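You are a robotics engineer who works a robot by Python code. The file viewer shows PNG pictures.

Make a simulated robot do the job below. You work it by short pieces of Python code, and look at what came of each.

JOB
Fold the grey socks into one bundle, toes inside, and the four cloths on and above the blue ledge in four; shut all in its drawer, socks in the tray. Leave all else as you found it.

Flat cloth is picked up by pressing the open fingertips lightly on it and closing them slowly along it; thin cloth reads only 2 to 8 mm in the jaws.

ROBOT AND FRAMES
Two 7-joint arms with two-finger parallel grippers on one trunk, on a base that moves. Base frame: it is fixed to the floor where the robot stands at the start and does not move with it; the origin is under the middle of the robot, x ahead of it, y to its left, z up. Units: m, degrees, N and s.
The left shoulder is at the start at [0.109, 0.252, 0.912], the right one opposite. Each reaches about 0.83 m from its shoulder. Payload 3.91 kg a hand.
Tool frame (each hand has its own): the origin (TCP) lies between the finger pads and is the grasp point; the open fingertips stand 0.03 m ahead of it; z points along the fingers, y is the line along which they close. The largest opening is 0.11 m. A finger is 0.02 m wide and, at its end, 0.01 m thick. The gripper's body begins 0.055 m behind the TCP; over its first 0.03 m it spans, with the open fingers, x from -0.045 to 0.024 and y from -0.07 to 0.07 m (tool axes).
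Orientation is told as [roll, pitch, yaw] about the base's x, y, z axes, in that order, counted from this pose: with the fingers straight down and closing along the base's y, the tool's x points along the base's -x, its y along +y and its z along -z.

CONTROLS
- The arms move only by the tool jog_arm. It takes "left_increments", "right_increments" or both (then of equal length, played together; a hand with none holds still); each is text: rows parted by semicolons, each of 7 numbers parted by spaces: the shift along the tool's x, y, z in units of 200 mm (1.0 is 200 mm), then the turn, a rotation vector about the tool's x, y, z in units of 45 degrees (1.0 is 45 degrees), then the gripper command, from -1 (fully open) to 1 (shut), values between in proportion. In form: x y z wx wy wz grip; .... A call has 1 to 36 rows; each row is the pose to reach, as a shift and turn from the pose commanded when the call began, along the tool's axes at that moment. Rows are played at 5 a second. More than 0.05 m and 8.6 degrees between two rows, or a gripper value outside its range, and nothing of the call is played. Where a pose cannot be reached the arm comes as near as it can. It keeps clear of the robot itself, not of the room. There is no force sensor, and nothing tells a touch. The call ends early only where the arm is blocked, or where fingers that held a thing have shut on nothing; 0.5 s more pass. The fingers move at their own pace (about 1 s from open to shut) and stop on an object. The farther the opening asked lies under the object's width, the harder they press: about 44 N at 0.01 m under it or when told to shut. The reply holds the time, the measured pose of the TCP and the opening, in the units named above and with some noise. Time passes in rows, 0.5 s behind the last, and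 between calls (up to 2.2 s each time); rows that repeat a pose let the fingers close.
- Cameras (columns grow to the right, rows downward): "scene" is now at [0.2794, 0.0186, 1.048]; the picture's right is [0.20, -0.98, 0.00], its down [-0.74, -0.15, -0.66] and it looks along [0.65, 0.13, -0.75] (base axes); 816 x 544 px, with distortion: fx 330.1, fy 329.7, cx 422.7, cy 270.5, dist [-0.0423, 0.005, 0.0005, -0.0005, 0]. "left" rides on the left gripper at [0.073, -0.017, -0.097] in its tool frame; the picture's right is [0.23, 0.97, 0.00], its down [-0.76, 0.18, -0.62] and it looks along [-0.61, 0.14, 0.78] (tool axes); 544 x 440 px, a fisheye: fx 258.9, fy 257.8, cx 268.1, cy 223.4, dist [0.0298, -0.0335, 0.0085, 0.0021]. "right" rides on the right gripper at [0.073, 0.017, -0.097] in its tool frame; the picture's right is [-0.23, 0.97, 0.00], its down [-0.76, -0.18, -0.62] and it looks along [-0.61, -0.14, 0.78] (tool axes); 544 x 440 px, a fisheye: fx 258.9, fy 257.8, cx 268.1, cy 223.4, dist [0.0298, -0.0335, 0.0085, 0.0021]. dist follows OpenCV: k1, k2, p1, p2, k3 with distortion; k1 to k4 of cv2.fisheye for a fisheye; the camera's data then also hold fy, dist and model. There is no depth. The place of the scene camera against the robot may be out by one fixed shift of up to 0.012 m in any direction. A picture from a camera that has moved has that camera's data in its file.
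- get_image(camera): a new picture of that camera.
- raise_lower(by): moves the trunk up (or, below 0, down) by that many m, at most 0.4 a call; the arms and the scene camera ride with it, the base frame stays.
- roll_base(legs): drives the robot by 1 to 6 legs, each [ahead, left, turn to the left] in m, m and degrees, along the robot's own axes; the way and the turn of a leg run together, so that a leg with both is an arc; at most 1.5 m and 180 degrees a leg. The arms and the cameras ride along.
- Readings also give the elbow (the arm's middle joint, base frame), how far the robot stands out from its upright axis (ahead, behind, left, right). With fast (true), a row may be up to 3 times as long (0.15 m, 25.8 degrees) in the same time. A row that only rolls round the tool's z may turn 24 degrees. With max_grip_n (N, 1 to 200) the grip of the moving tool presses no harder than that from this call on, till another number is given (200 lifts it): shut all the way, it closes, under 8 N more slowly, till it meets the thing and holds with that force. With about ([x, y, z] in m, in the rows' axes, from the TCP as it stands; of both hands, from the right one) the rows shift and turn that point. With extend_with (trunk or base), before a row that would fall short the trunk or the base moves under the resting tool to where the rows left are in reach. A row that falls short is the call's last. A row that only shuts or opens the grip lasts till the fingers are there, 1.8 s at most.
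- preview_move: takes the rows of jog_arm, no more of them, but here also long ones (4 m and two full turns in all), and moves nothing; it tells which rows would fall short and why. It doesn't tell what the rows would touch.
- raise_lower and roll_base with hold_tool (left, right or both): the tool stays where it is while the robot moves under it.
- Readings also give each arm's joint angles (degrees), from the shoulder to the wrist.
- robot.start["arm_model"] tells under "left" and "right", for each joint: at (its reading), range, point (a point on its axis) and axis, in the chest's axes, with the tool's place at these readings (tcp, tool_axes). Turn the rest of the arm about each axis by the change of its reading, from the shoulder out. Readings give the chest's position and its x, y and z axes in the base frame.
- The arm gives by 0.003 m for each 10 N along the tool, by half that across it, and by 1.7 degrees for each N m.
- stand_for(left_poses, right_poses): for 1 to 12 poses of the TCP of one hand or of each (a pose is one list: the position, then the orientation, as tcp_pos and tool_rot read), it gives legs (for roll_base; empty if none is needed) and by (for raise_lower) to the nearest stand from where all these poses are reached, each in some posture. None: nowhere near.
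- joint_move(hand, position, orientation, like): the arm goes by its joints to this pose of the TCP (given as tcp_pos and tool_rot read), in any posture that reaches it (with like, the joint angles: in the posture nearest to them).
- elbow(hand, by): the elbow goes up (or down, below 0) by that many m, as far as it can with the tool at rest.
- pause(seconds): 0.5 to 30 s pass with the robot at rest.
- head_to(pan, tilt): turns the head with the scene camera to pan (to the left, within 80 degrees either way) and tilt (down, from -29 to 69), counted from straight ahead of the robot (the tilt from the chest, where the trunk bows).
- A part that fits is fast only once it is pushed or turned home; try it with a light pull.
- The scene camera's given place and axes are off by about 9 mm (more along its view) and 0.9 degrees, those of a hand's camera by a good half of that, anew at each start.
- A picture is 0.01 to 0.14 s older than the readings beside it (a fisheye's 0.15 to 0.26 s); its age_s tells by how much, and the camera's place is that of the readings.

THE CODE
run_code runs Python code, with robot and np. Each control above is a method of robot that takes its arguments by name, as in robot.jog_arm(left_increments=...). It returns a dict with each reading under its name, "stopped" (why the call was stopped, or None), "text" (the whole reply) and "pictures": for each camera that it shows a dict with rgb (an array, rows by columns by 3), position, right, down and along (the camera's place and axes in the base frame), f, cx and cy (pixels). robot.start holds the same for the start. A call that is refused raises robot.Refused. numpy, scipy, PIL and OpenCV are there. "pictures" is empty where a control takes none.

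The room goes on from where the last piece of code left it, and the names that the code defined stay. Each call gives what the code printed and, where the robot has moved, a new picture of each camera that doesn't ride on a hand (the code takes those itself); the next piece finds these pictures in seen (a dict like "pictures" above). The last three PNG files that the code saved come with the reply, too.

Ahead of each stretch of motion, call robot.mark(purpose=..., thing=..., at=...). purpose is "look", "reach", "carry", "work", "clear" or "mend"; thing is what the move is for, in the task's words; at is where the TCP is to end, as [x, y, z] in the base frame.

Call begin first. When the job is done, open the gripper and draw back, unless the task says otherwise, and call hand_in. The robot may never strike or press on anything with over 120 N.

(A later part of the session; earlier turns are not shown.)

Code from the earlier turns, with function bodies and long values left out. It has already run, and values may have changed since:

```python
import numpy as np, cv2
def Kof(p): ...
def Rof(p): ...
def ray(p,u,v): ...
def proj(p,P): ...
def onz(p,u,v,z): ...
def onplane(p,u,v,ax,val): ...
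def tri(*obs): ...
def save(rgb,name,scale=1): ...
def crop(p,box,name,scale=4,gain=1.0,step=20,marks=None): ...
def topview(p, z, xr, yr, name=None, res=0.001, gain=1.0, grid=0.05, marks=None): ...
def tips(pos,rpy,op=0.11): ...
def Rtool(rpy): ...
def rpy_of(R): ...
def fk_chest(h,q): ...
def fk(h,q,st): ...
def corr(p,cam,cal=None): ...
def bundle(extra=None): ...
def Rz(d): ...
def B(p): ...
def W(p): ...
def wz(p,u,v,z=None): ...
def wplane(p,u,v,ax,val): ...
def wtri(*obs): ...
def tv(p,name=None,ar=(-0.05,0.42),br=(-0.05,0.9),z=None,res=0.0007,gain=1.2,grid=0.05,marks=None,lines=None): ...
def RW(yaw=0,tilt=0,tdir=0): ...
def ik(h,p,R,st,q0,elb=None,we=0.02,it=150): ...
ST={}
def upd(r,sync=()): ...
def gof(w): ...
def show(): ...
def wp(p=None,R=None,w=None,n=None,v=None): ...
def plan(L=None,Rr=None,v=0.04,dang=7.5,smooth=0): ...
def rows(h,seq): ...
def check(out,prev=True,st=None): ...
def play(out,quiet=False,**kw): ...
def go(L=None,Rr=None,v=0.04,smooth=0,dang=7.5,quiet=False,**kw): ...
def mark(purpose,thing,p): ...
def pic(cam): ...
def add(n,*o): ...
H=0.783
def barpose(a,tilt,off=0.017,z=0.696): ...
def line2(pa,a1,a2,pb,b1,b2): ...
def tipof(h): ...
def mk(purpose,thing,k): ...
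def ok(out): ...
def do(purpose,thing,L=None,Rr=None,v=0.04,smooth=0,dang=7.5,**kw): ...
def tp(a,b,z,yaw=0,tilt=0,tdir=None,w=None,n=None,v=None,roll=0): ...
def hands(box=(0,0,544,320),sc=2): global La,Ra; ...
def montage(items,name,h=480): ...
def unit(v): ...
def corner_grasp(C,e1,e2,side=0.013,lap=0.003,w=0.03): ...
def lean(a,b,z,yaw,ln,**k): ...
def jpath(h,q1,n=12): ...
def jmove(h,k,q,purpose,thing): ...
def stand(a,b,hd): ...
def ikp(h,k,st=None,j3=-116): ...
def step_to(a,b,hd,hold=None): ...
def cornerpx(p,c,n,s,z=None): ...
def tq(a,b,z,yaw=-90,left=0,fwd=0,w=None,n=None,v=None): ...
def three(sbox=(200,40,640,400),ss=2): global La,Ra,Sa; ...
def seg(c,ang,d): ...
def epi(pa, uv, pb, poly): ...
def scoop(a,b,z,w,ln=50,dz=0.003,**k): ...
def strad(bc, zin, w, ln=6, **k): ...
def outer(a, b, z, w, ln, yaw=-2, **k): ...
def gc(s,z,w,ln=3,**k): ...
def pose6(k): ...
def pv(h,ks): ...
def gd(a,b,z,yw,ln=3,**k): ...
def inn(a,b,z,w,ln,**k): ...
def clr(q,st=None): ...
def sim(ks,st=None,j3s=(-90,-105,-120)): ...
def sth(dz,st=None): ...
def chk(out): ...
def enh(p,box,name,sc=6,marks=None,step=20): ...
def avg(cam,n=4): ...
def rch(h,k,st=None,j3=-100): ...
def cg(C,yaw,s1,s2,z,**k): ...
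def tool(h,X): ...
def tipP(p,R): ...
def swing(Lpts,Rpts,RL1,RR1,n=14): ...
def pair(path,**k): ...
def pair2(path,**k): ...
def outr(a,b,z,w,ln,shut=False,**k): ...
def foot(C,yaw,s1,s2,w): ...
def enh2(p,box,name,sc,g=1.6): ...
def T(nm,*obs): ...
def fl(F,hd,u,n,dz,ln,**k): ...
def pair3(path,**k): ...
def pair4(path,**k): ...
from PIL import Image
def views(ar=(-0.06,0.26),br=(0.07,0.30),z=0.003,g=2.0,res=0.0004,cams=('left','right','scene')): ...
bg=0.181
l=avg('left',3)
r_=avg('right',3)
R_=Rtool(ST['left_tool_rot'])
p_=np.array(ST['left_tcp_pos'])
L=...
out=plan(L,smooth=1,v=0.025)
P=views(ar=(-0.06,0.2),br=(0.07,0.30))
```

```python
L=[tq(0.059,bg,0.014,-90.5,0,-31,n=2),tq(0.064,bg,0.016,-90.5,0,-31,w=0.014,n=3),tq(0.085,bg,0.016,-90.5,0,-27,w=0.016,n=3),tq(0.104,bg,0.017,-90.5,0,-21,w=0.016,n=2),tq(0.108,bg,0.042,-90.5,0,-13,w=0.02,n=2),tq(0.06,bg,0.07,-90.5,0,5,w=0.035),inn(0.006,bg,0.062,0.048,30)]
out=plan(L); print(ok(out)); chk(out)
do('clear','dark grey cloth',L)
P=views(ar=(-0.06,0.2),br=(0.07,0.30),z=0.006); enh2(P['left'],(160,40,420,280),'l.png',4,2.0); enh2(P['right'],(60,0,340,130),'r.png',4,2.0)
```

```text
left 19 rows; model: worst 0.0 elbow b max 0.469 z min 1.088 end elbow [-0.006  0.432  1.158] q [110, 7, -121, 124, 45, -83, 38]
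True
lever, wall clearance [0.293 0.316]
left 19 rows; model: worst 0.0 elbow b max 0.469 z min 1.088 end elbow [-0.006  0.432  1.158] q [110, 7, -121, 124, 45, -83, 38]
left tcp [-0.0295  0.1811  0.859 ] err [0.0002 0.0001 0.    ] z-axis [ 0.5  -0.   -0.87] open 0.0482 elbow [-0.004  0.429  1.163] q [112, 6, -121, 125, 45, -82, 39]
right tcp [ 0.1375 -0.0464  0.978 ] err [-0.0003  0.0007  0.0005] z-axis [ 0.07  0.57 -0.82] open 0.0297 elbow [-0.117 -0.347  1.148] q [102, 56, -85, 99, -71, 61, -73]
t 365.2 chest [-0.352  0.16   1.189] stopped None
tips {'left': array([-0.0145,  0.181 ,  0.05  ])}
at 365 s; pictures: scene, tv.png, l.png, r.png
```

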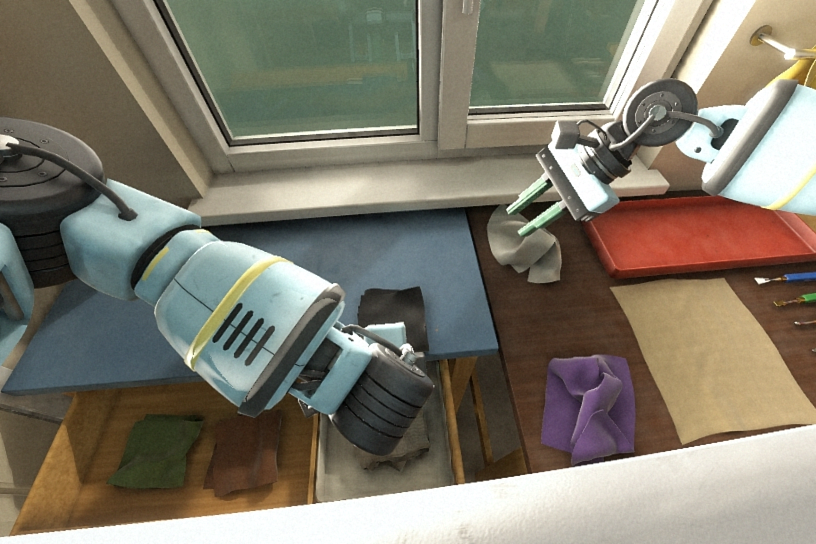

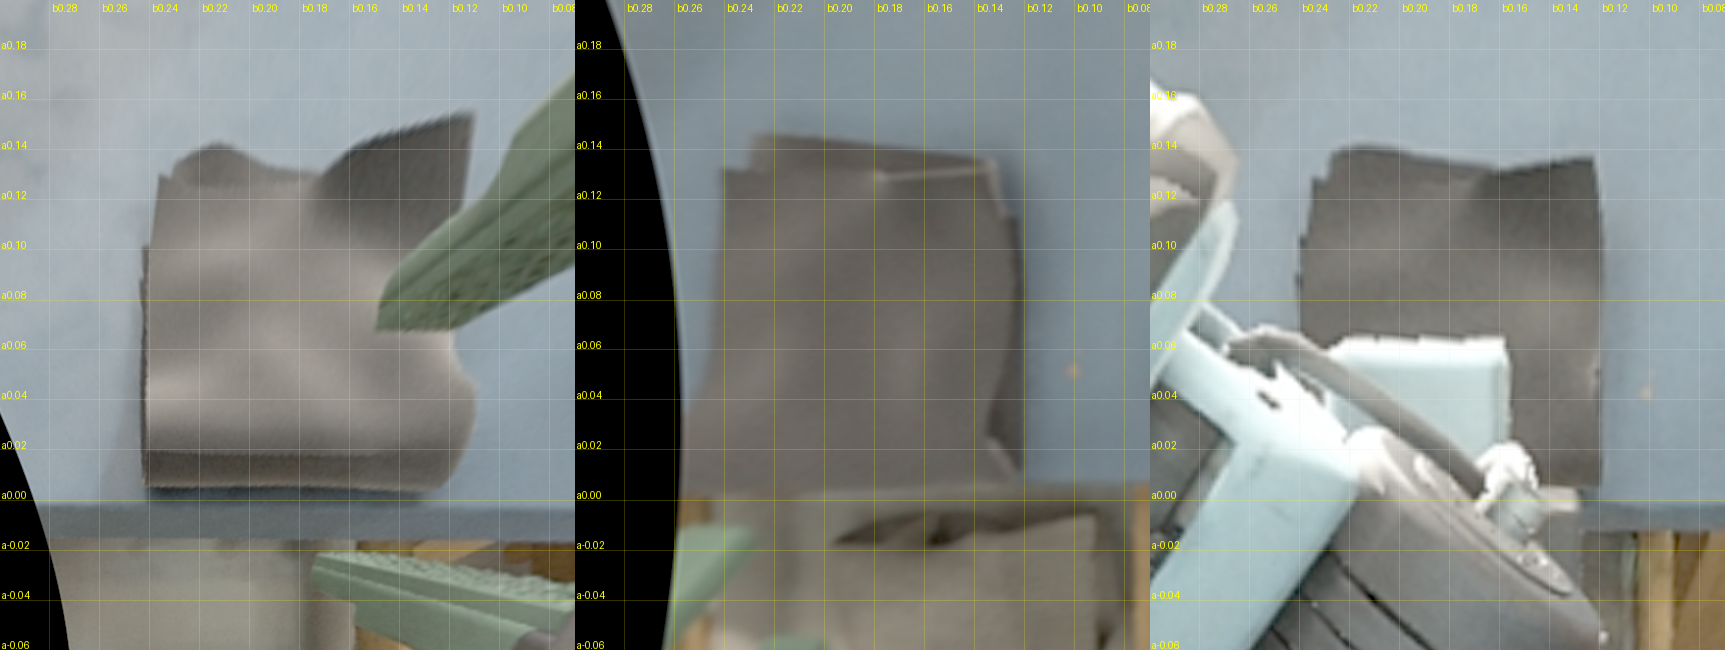

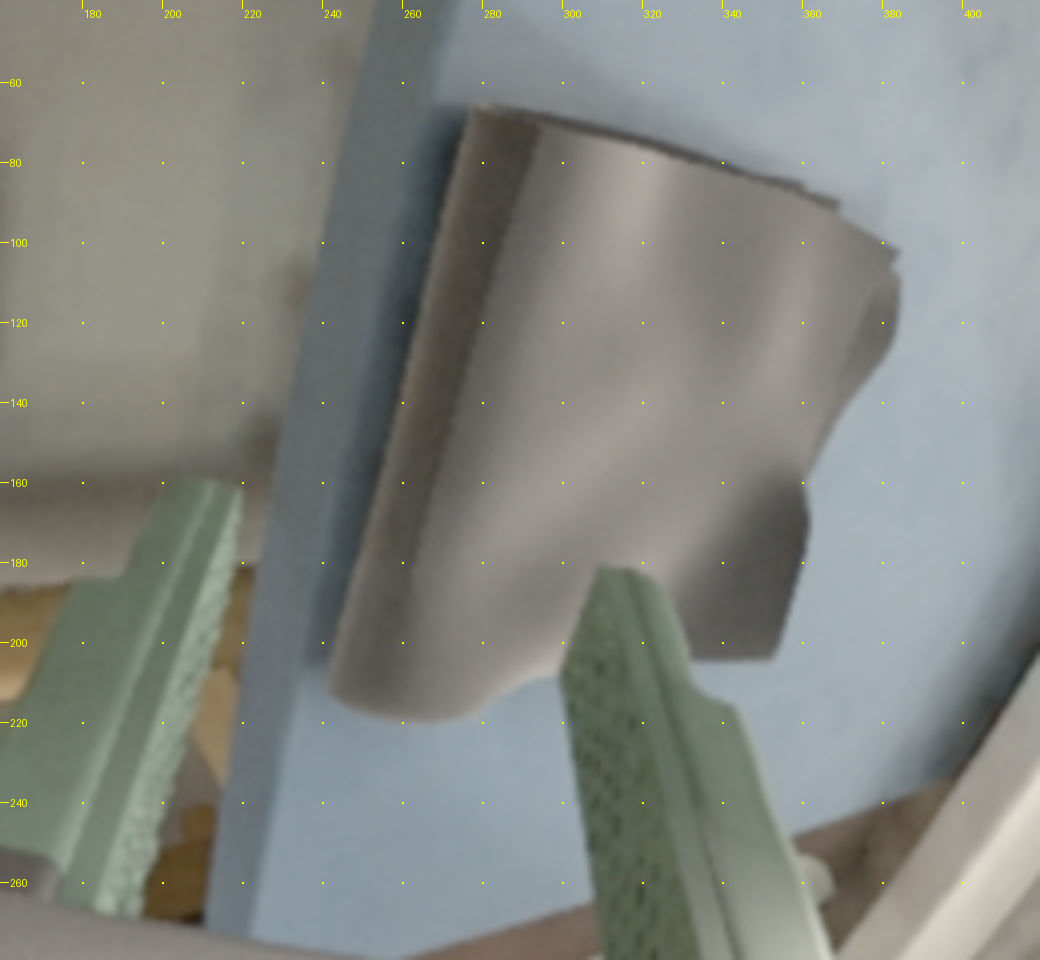

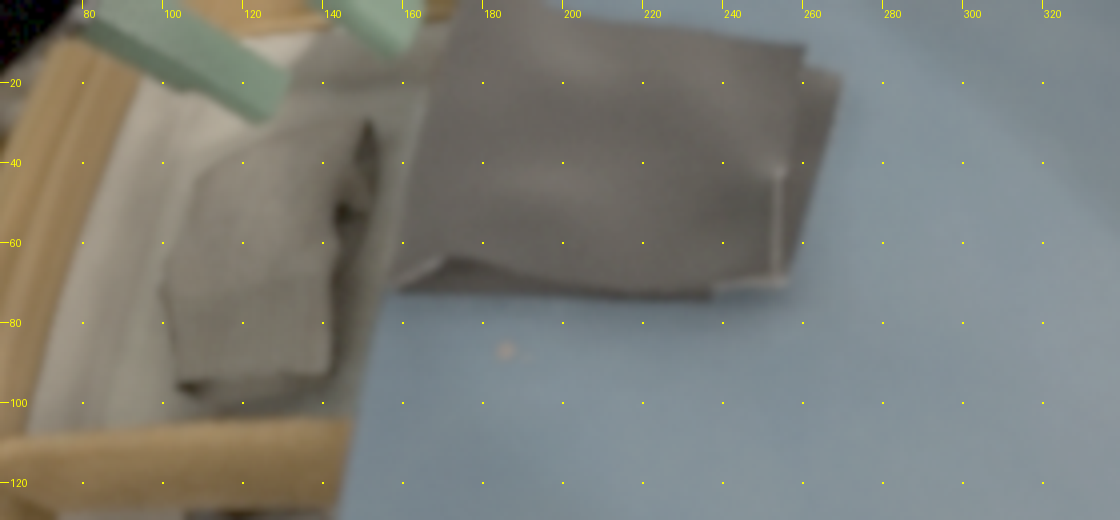

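```python
L=[inn(0.046,bg,0.040,0.068,30,n=3),inn(0.048,bg,0.009,0.068,30,n=3),inn(0.032,bg,0.007,0.060,35,n=3),inn(0.016,bg,0.007,0.052,40,n=3)]
out=plan(L); print(ok(out))
do('work','dark grey cloth',L)
P=views(ar=(-0.06,0.2),br=(0.07,0.30),z=0.006); enh2(P['left'],(160,40,420,280),'l.png',4,2.0); enh2(P['right'],(60,0,340,130),'r.png',4,2.0)
```

```text
left 12 rows; model: worst 0.0 elbow b max 0.433 z min 1.108 end elbow [-0.012  0.404  1.108] q [103, 2, -131, 117, 28, -87, 45]
True
left 12 rows; model: worst 0.0 elbow b max 0.433 z min 1.108 end elbow [-0.012  0.404  1.108] q [103, 2, -131, 117, 28, -87, 45]
left tcp [-0.0233  0.1809  0.7963] err [-0.0001 -0.0001  0.    ] z-axis [ 0.64 -0.   -0.76] open 0.0521 elbow [-0.012  0.406  1.107] q [102, 2, -130, 117, 28, -87, 45]
right tcp [ 0.1375 -0.0466  0.9778] err [-0.0004  0.0005  0.0003] z-axis [ 0.07  0.57 -0.82] open 0.0297 elbow [-0.117 -0.347  1.149] q [102, 56, -85, 99, -71, 61, -73]
t 368.1 chest [-0.353  0.16   1.189] stopped None
tips {'left': array([-0.004 ,  0.1807, -0.0097])}
at 368 s; pictures: scene, tv.png, l.png, r.png
```

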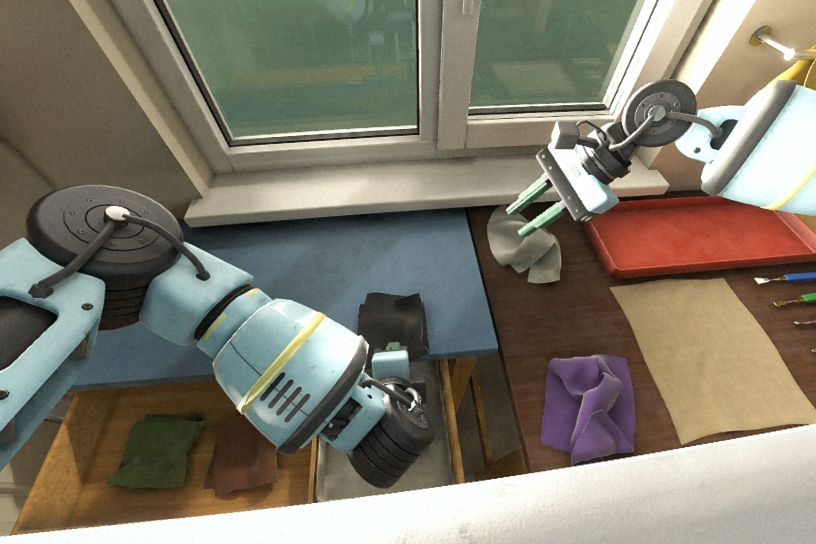

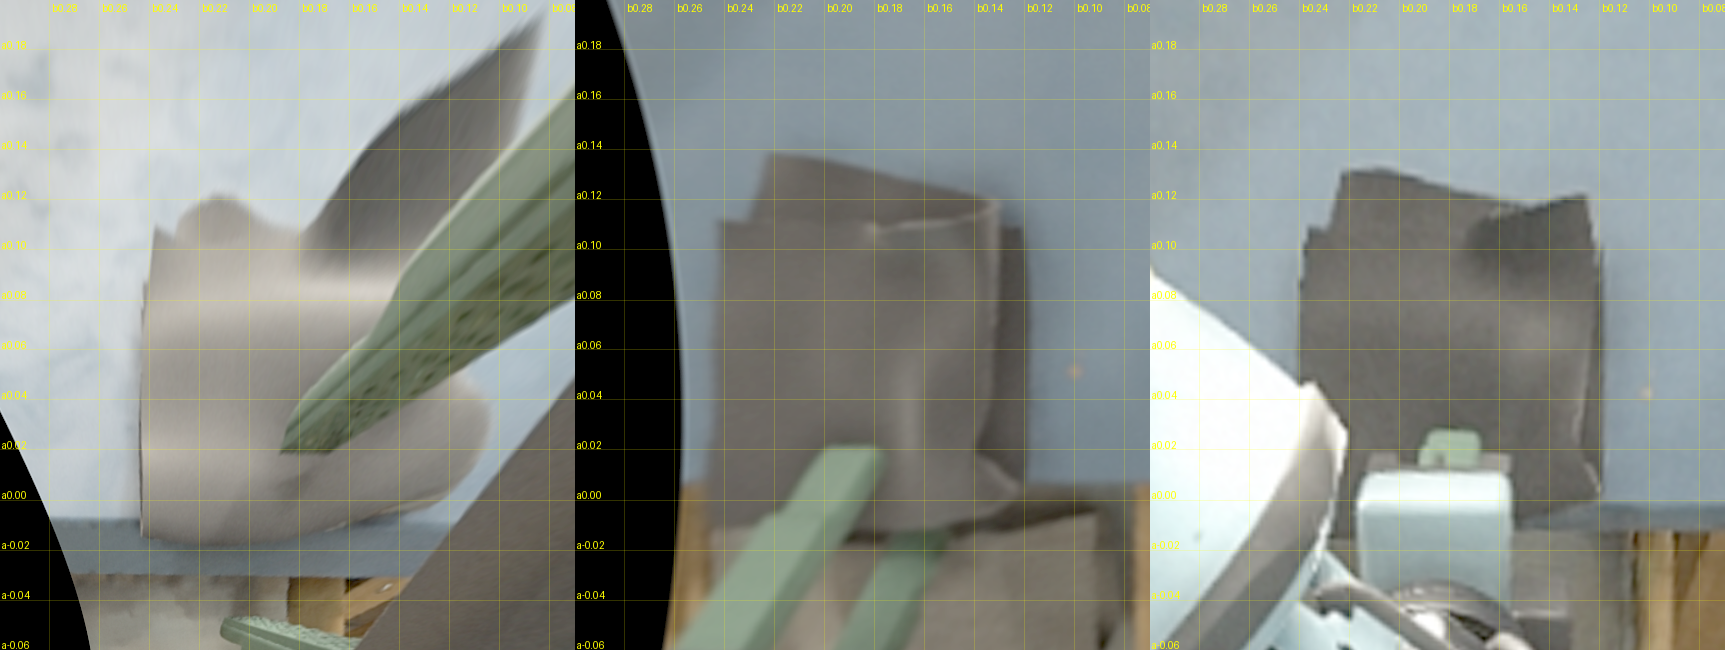

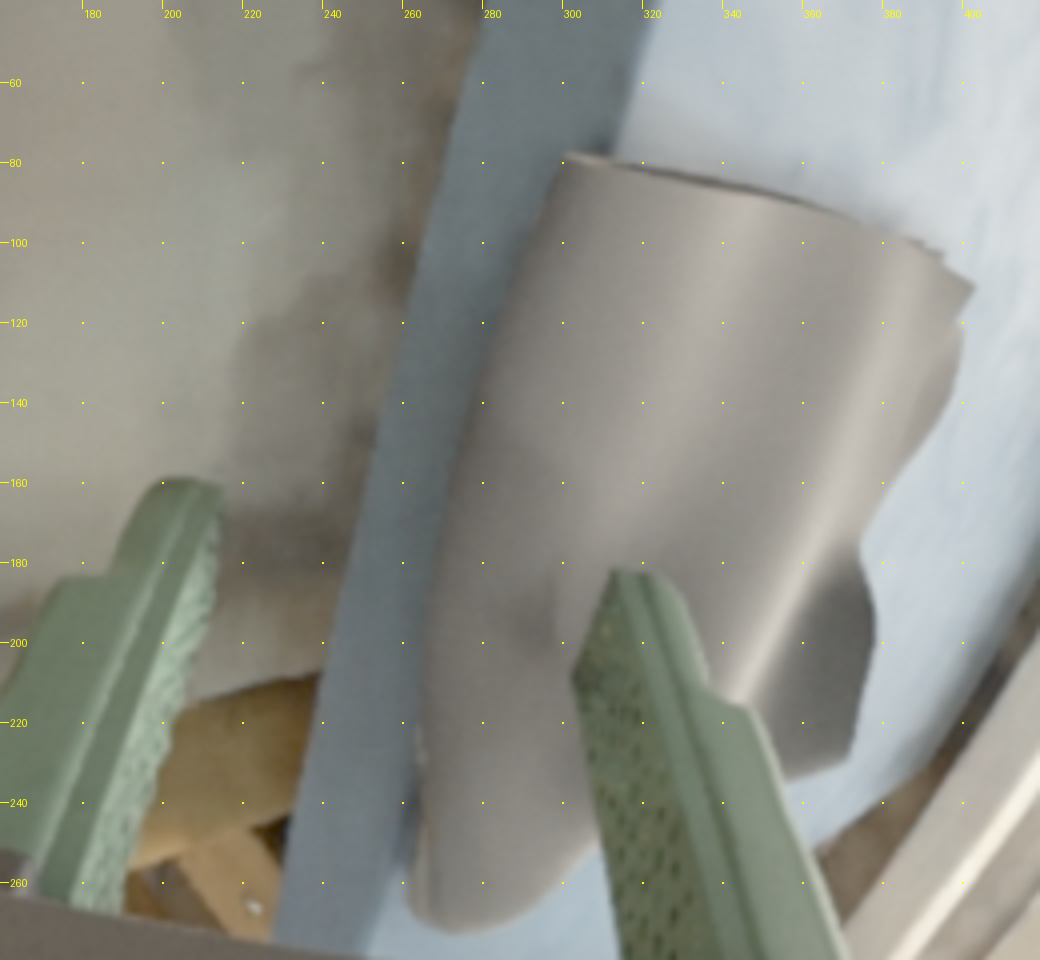

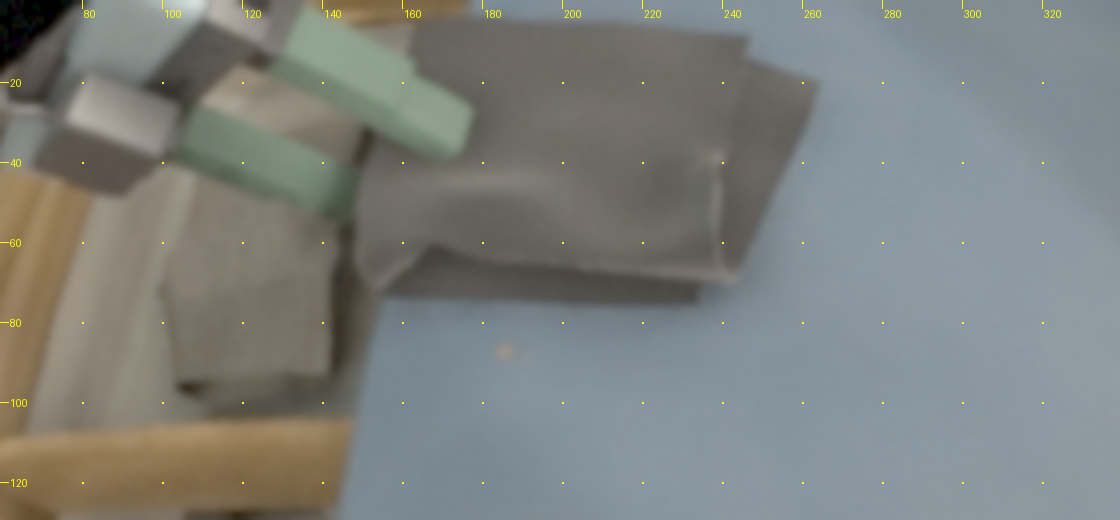

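```python
L=[inn(0.010,bg,0.004,0.048,44,n=2),inn(0.001,bg,0.002,0.042,49,n=2)]
do('work','dark grey cloth',L)
P=views(ar=(-0.06,0.2),br=(0.07,0.30),z=0.006); enh2(P['left'],(160,40,420,280),'l.png',4,2.0); enh2(P['right'],(60,0,340,130),'r.png',4,2.0)
```

```text
left 4 rows; model: worst 0.0 elbow b max 0.4 z min 1.084 end elbow [-0.02   0.383  1.084] q [99, -2, -135, 117, 20, -97, 51]
left tcp [-0.0358  0.181   0.7887] err [-0.0004  0.     -0.0001] z-axis [ 0.76 -0.   -0.65] open 0.0422 elbow [-0.019  0.381  1.085] q [99, -2, -135, 117, 20, -97, 51]
right tcp [ 0.1375 -0.0465  0.9778] err [-0.0003  0.0006  0.0003] z-axis [ 0.07  0.57 -0.82] open 0.0297 elbow [-0.117 -0.347  1.148] q [102, 56, -85, 99, -71, 61, -73]
t 369.4 chest [-0.352  0.16   1.189] stopped None
tips {'left': array([-0.0131,  0.181 , -0.014 ])}
at 370 s; pictures: scene, tv.png, l.png, r.png
```

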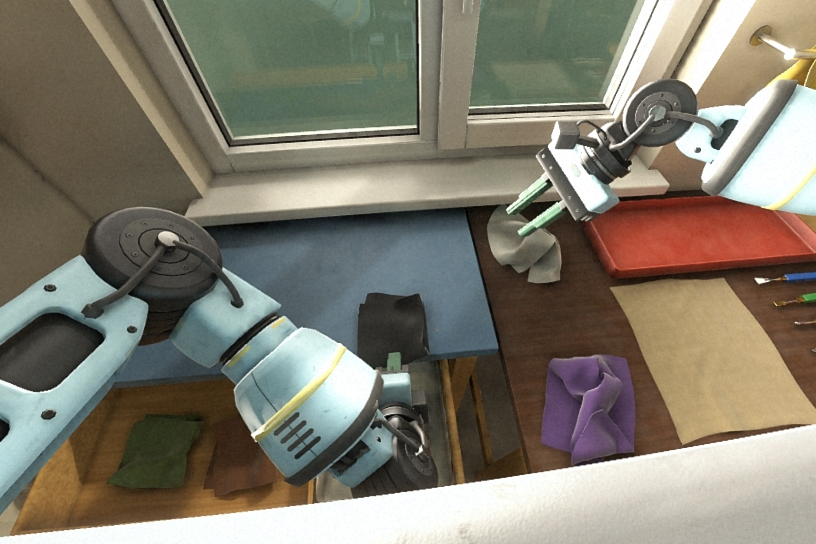

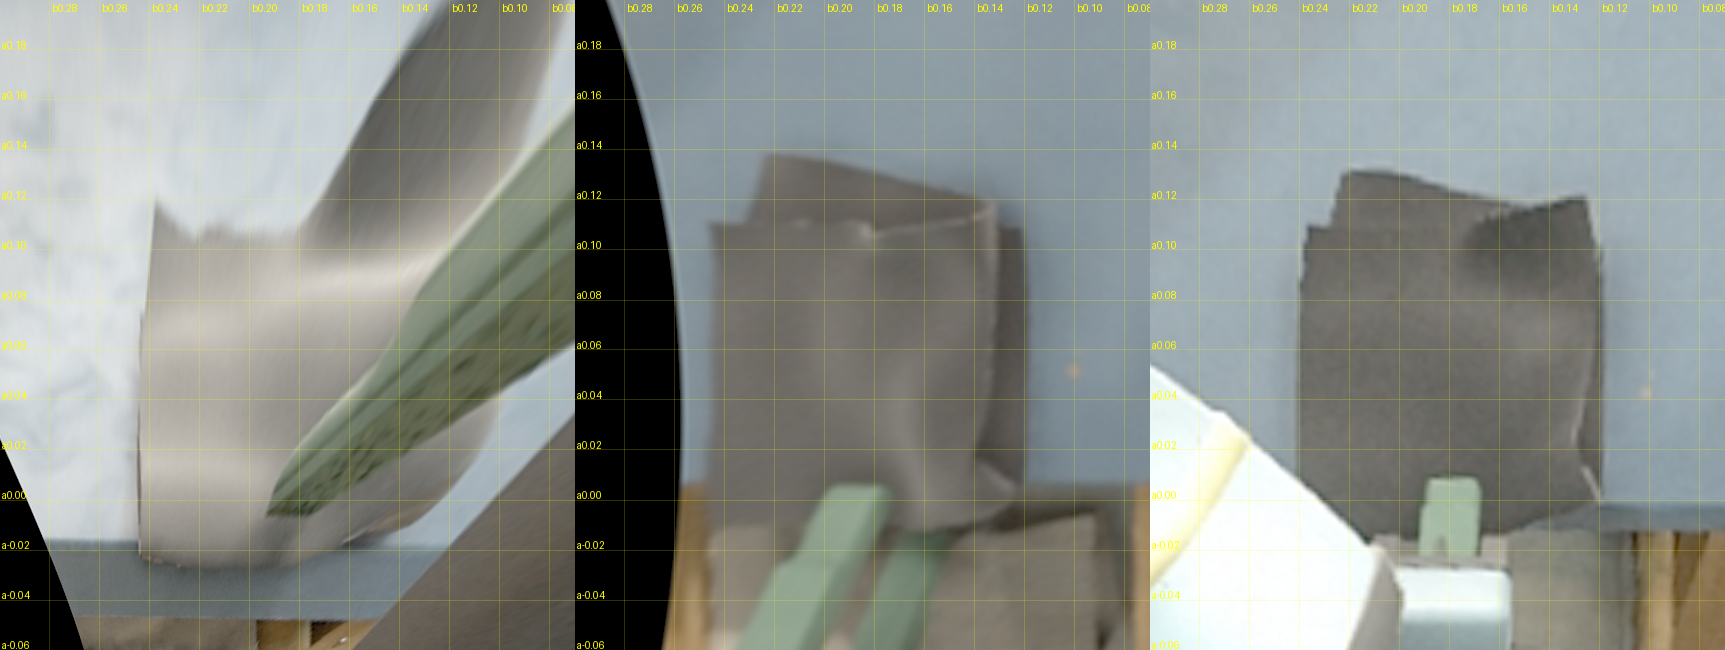

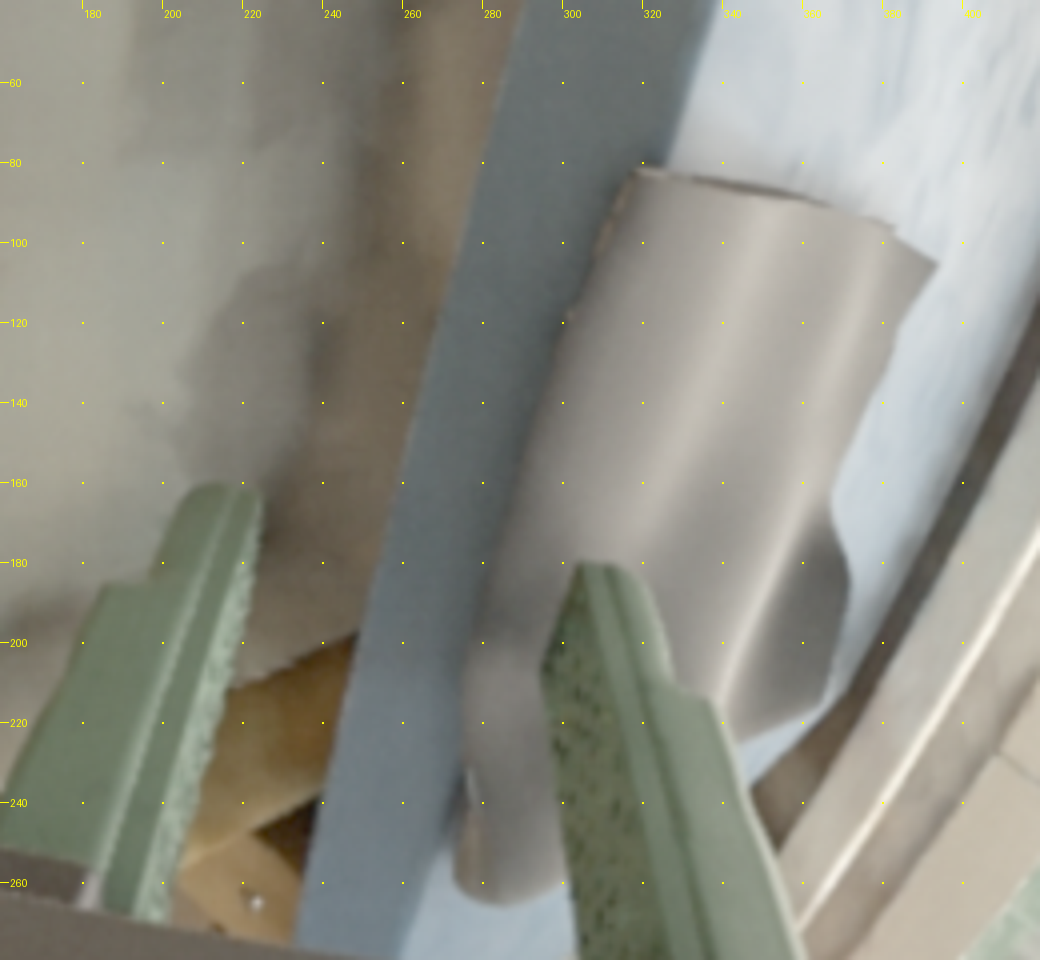

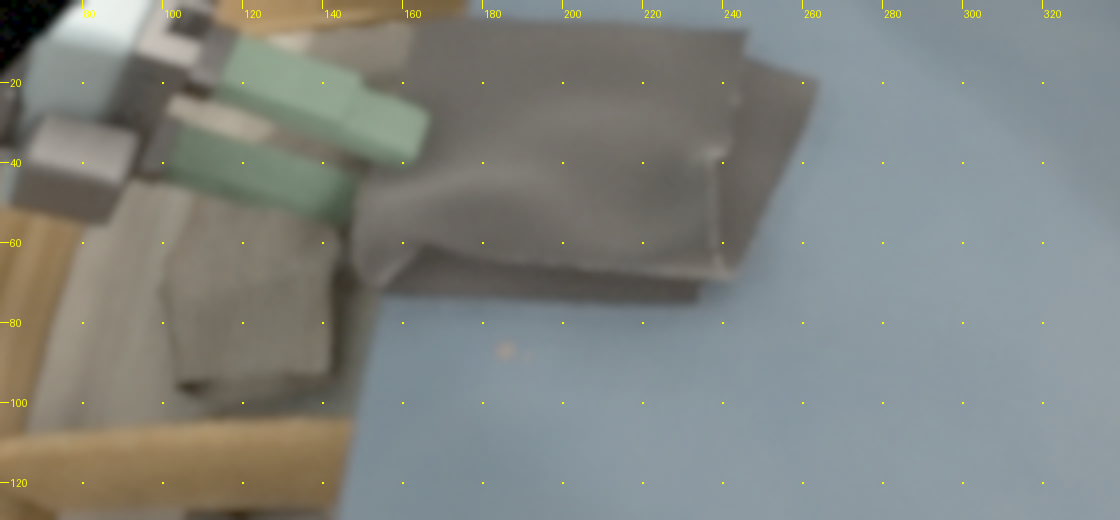

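```python
L=[inn(0.004,bg,0.015,0.046,46,n=2),inn(0.021,bg,0.014,0.050,44,n=2),inn(0.022,bg,-0.001,0.048,44,n=2),inn(0.006,bg,-0.0015,0.042,49,n=3)]
do('work','dark grey cloth',L)
P=views(ar=(-0.06,0.2),br=(0.07,0.30),z=0.006,cams=('right','scene')); enh2(avg('left',3),(160,40,420,280),'l.png',4,2.0); enh2(P['right'],(60,0,340,130),'r.png',4,2.0)
```

```text
left 9 rows; model: worst 0.0 elbow b max 0.399 z min 1.085 end elbow [-0.019  0.383  1.085] q [99, -2, -135, 116, 20, -96, 51]
left tcp [-0.0299  0.1811  0.786 ] err [0.0005 0.0001 0.0007] z-axis [ 0.76 -0.   -0.65] open 0.0429 elbow [-0.021  0.39   1.078] q [97, -1, -134, 116, 18, -96, 49]
right tcp [ 0.1374 -0.0465  0.9776] err [-0.0004  0.0007  0.0001] z-axis [ 0.07  0.57 -0.82] open 0.0297 elbow [-0.117 -0.347  1.149] q [102, 56, -85, 99, -71, 61, -73]
t 371.8 chest [-0.353  0.16   1.189] stopped None
tips {'left': array([-0.0071,  0.1809, -0.0165])}
at 372 s; pictures: scene, tv.png, l.png, r.png
```

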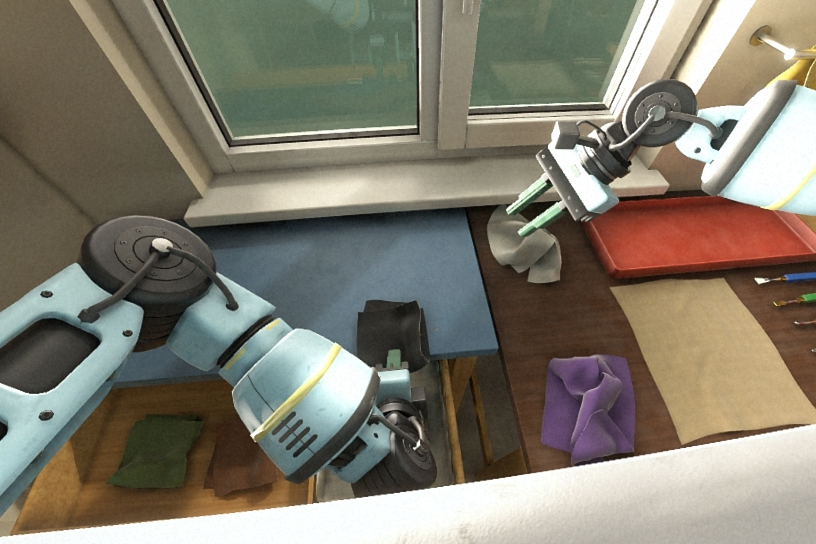

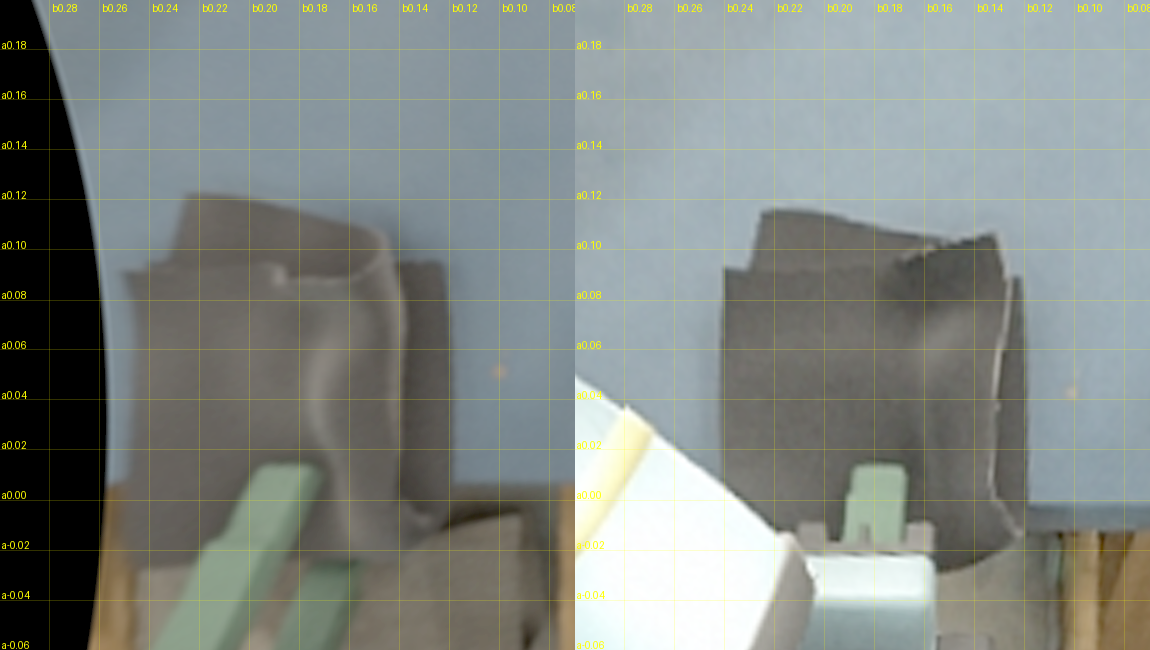

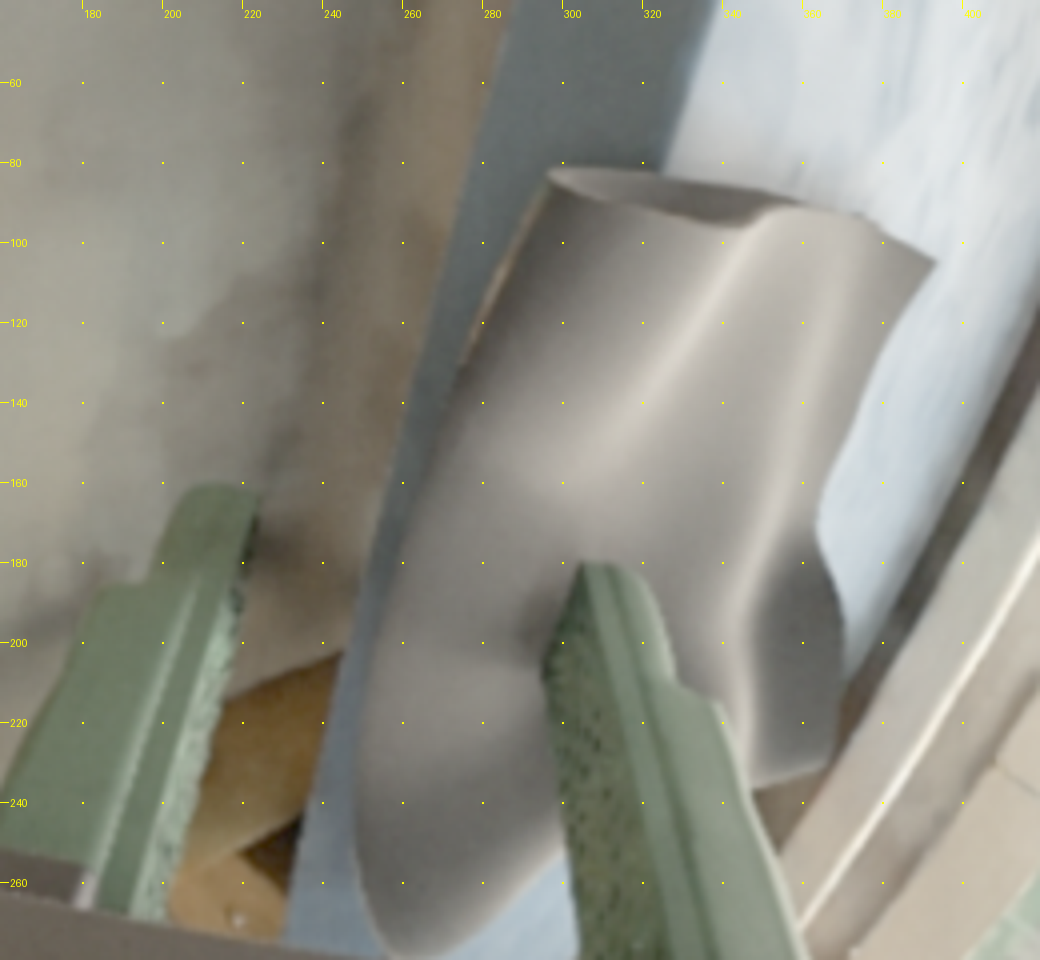

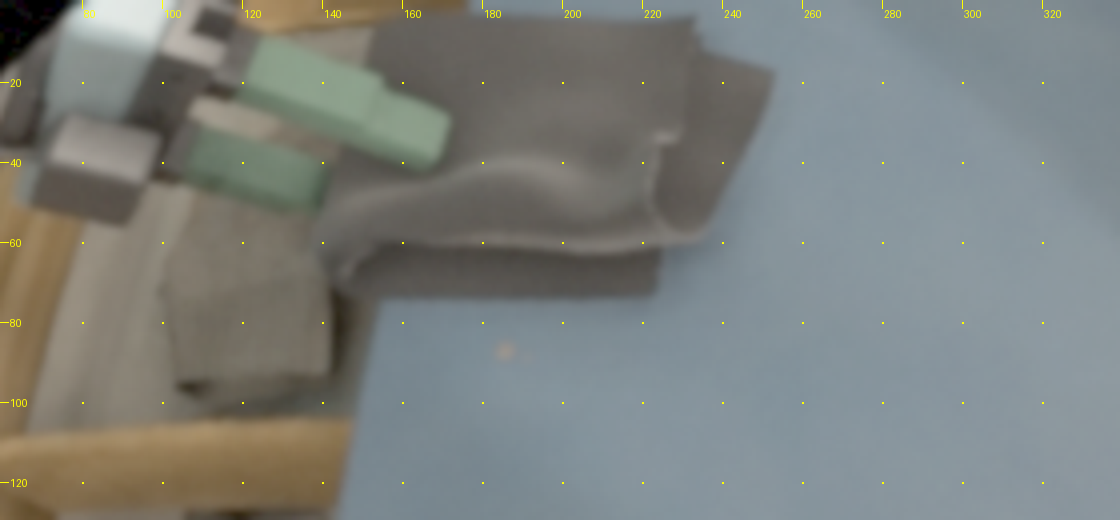

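```python
L=[outr(-0.0085,bg,-0.029,0.046,50,n=2),outr(-0.007,bg,-0.015,0.027,50,n=2),outr(-0.0055,bg,-0.001,0.005,50,shut=True,n=4)]
do('reach','dark grey cloth',L)
P={c:avg(c,3) for c in ('left','right','scene')}; enh2(P['left'],(160,40,420,280),'l.png',4,2.0); enh2(P['right'],(60,0,340,130),'r.png',4,2.0)
tv(P['scene'],'tv.png',ar=(-0.24,0.02),br=(0.30,0.80),z=H-0.122,res=0.0005,gain=1.8,grid=0.05)
```

```text
left 8 rows; model: worst 0.0 elbow b max 0.393 z min 1.081 end elbow [-0.018  0.392  1.089] q [99, -1, -133, 118, 20, -98, 48]
left tcp [-0.0256  0.1808  0.8054] err [ 0.0012 -0.0002  0.0022] z-axis [ 0.78 -0.   -0.63] open 0.0046 elbow [-0.018  0.393  1.088] q [99, 0, -133, 118, 19, -99, 48]
right tcp [ 0.1373 -0.0466  0.9777] err [-0.0006  0.0006  0.0002] z-axis [ 0.07  0.57 -0.82] open 0.0297 elbow [-0.117 -0.347  1.149] q [102, 56, -85, 99, -71, 61, -73]
t 373.8 chest [-0.353  0.16   1.189] stopped None
tips {'left': array([-0.0024,  0.1808,  0.0034])}
at 374 s; pictures: scene, l.png, r.png, tv.png
```

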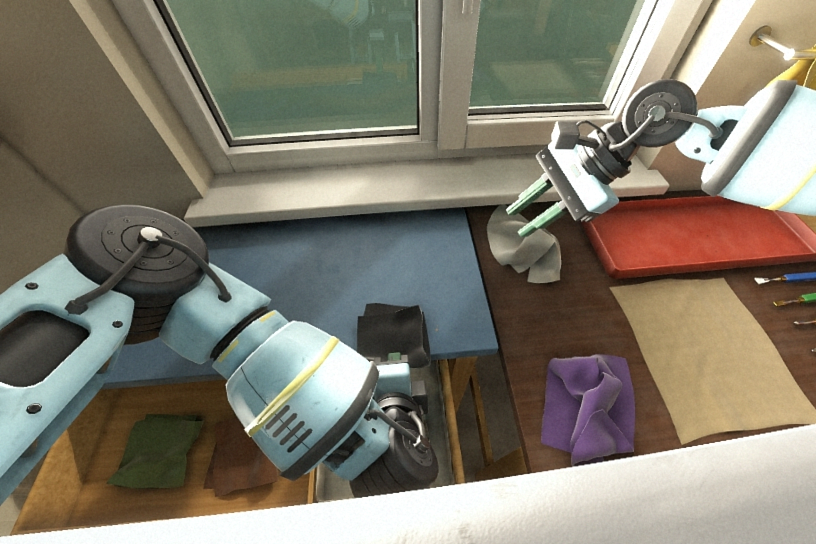

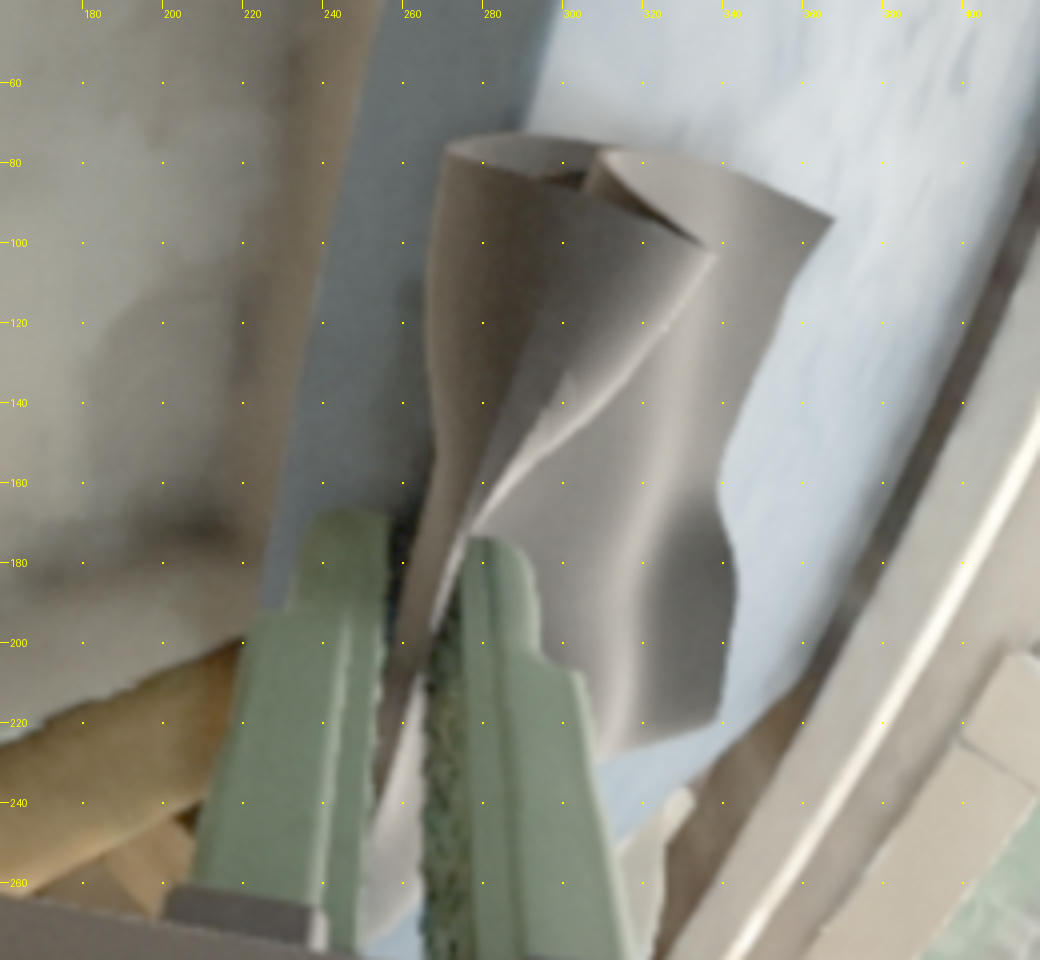

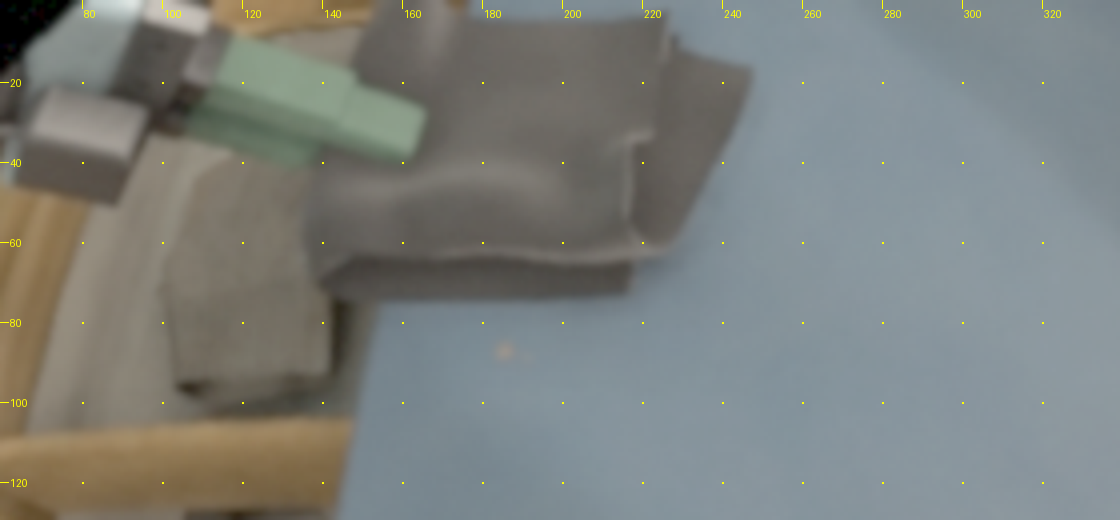

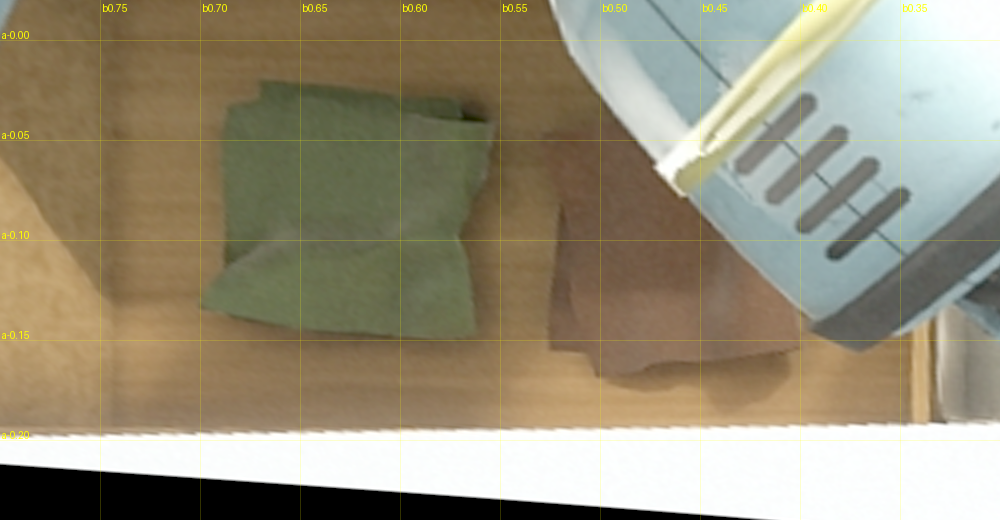

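```python
L=[tq(0.010,0.181,0.06,-88,0,34),tq(0.028,0.23,0.112,-60,4,16),tq(0.0,0.38,0.122,-20,15,2),tq(-0.085,0.495,0.075,0,27,0),tq(-0.097,0.522,0.012,0,32,0)]
out=plan(L,smooth=1,v=0.035); print(ok(out)); chk(out)
do('carry','dark grey cloth',L,smooth=1,v=0.035)
P={c:avg(c,3) for c in ('left','right','scene')}; enh2(P['left'],(140,40,440,300),'l.png',3,2.0); enh2(P['scene'],(80,300,360,520),'s.png',4,2.0)
```

```text
left 21 rows; model: worst 0.0 elbow b max 0.68 z min 1.109 end elbow [-0.142  0.676  1.123] q [100, 56, -122, 133, 52, -98, 86]
True
lever, wall clearance [0.083 0.105]
left 21 rows; model: worst 0.0 elbow b max 0.68 z min 1.109 end elbow [-0.142  0.676  1.123] q [100, 56, -122, 133, 52, -98, 86]
left tcp [-0.0977  0.5065  0.8194] err [-0.0007  0.0004 -0.001 ] z-axis [ 0.    0.53 -0.85] open 0.0033 elbow [-0.14   0.676  1.124] q [100, 56, -123, 132, 52, -97, 86]
right tcp [ 0.1374 -0.0465  0.9776] err [-0.0004  0.0007  0.0001] z-axis [ 0.07  0.57 -0.82] open 0.0297 elbow [-0.117 -0.347  1.149] q [102, 56, -85, 99, -71, 61, -73]
t 378.5 chest [-0.353  0.16   1.189] stopped None
tips {'left': array([-0.0977,  0.5224,  0.011 ])}
at 379 s; pictures: scene, l.png, s.png
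```

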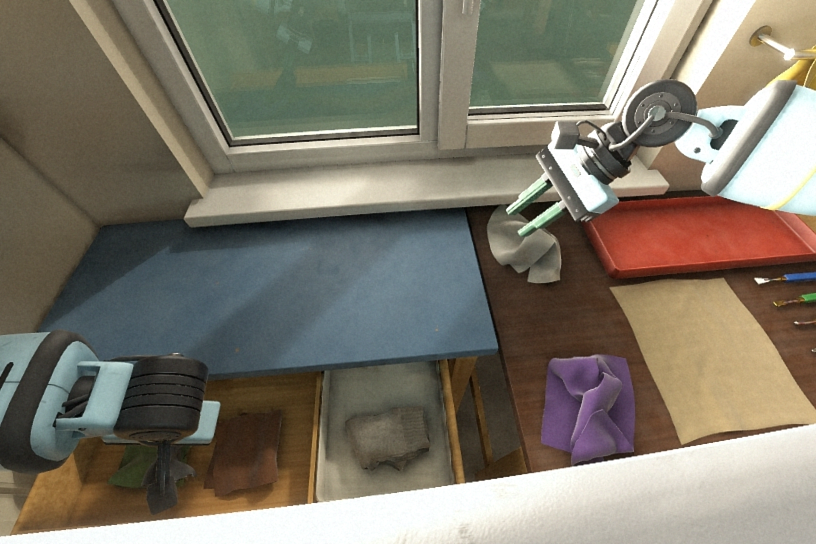

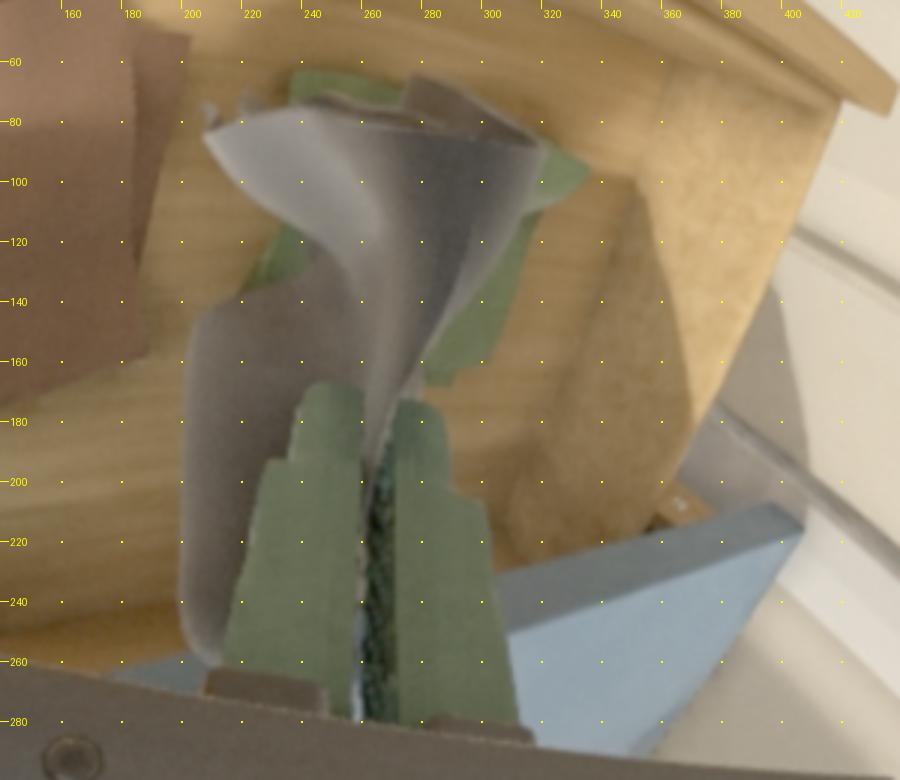

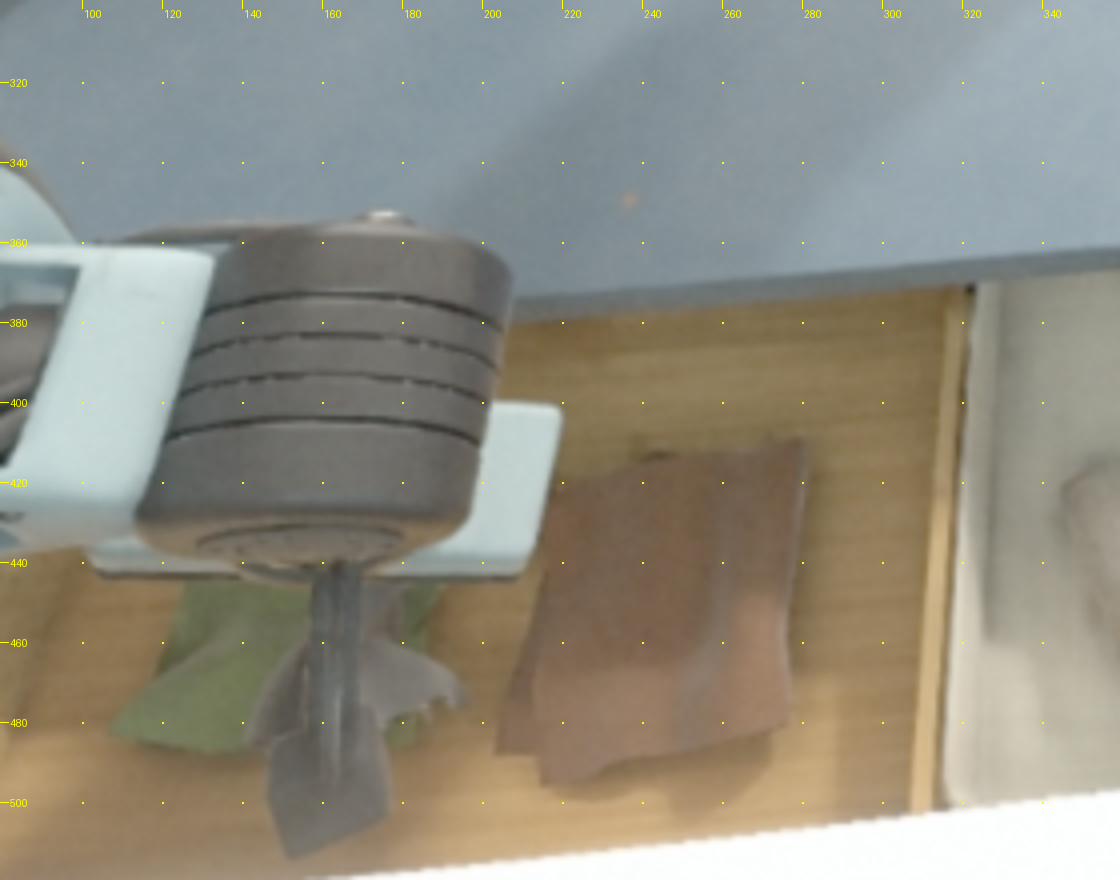

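```python
l=avg('left',6); enh2(l,(185,50,345,280),'l.png',5,2.0)
s=avg('scene',6); enh2(s,(120,430,220,520),'s.png',9,2.4)
tl=tipof('left'); print(tl)
for nm,a_,b_ in (('end',(208,84),(196,474)),('crease end',(320,88),(142,483))):
    X,e=wtri((l,*a_),(s,*b_)); print(nm,X-[0,0,H],e)
Image.fromarray(P['right']['rgb']).save('r.png')
```

```text
[-0.0977  0.5224  0.011 ]
end [-0.1352  0.5174 -0.0762] [0.0019 0.0019]
crease end [-0.1554  0.5302  0.0235] [0.0014 0.0014]
at 379 s; pictures: l.png, s.png, r.png
```

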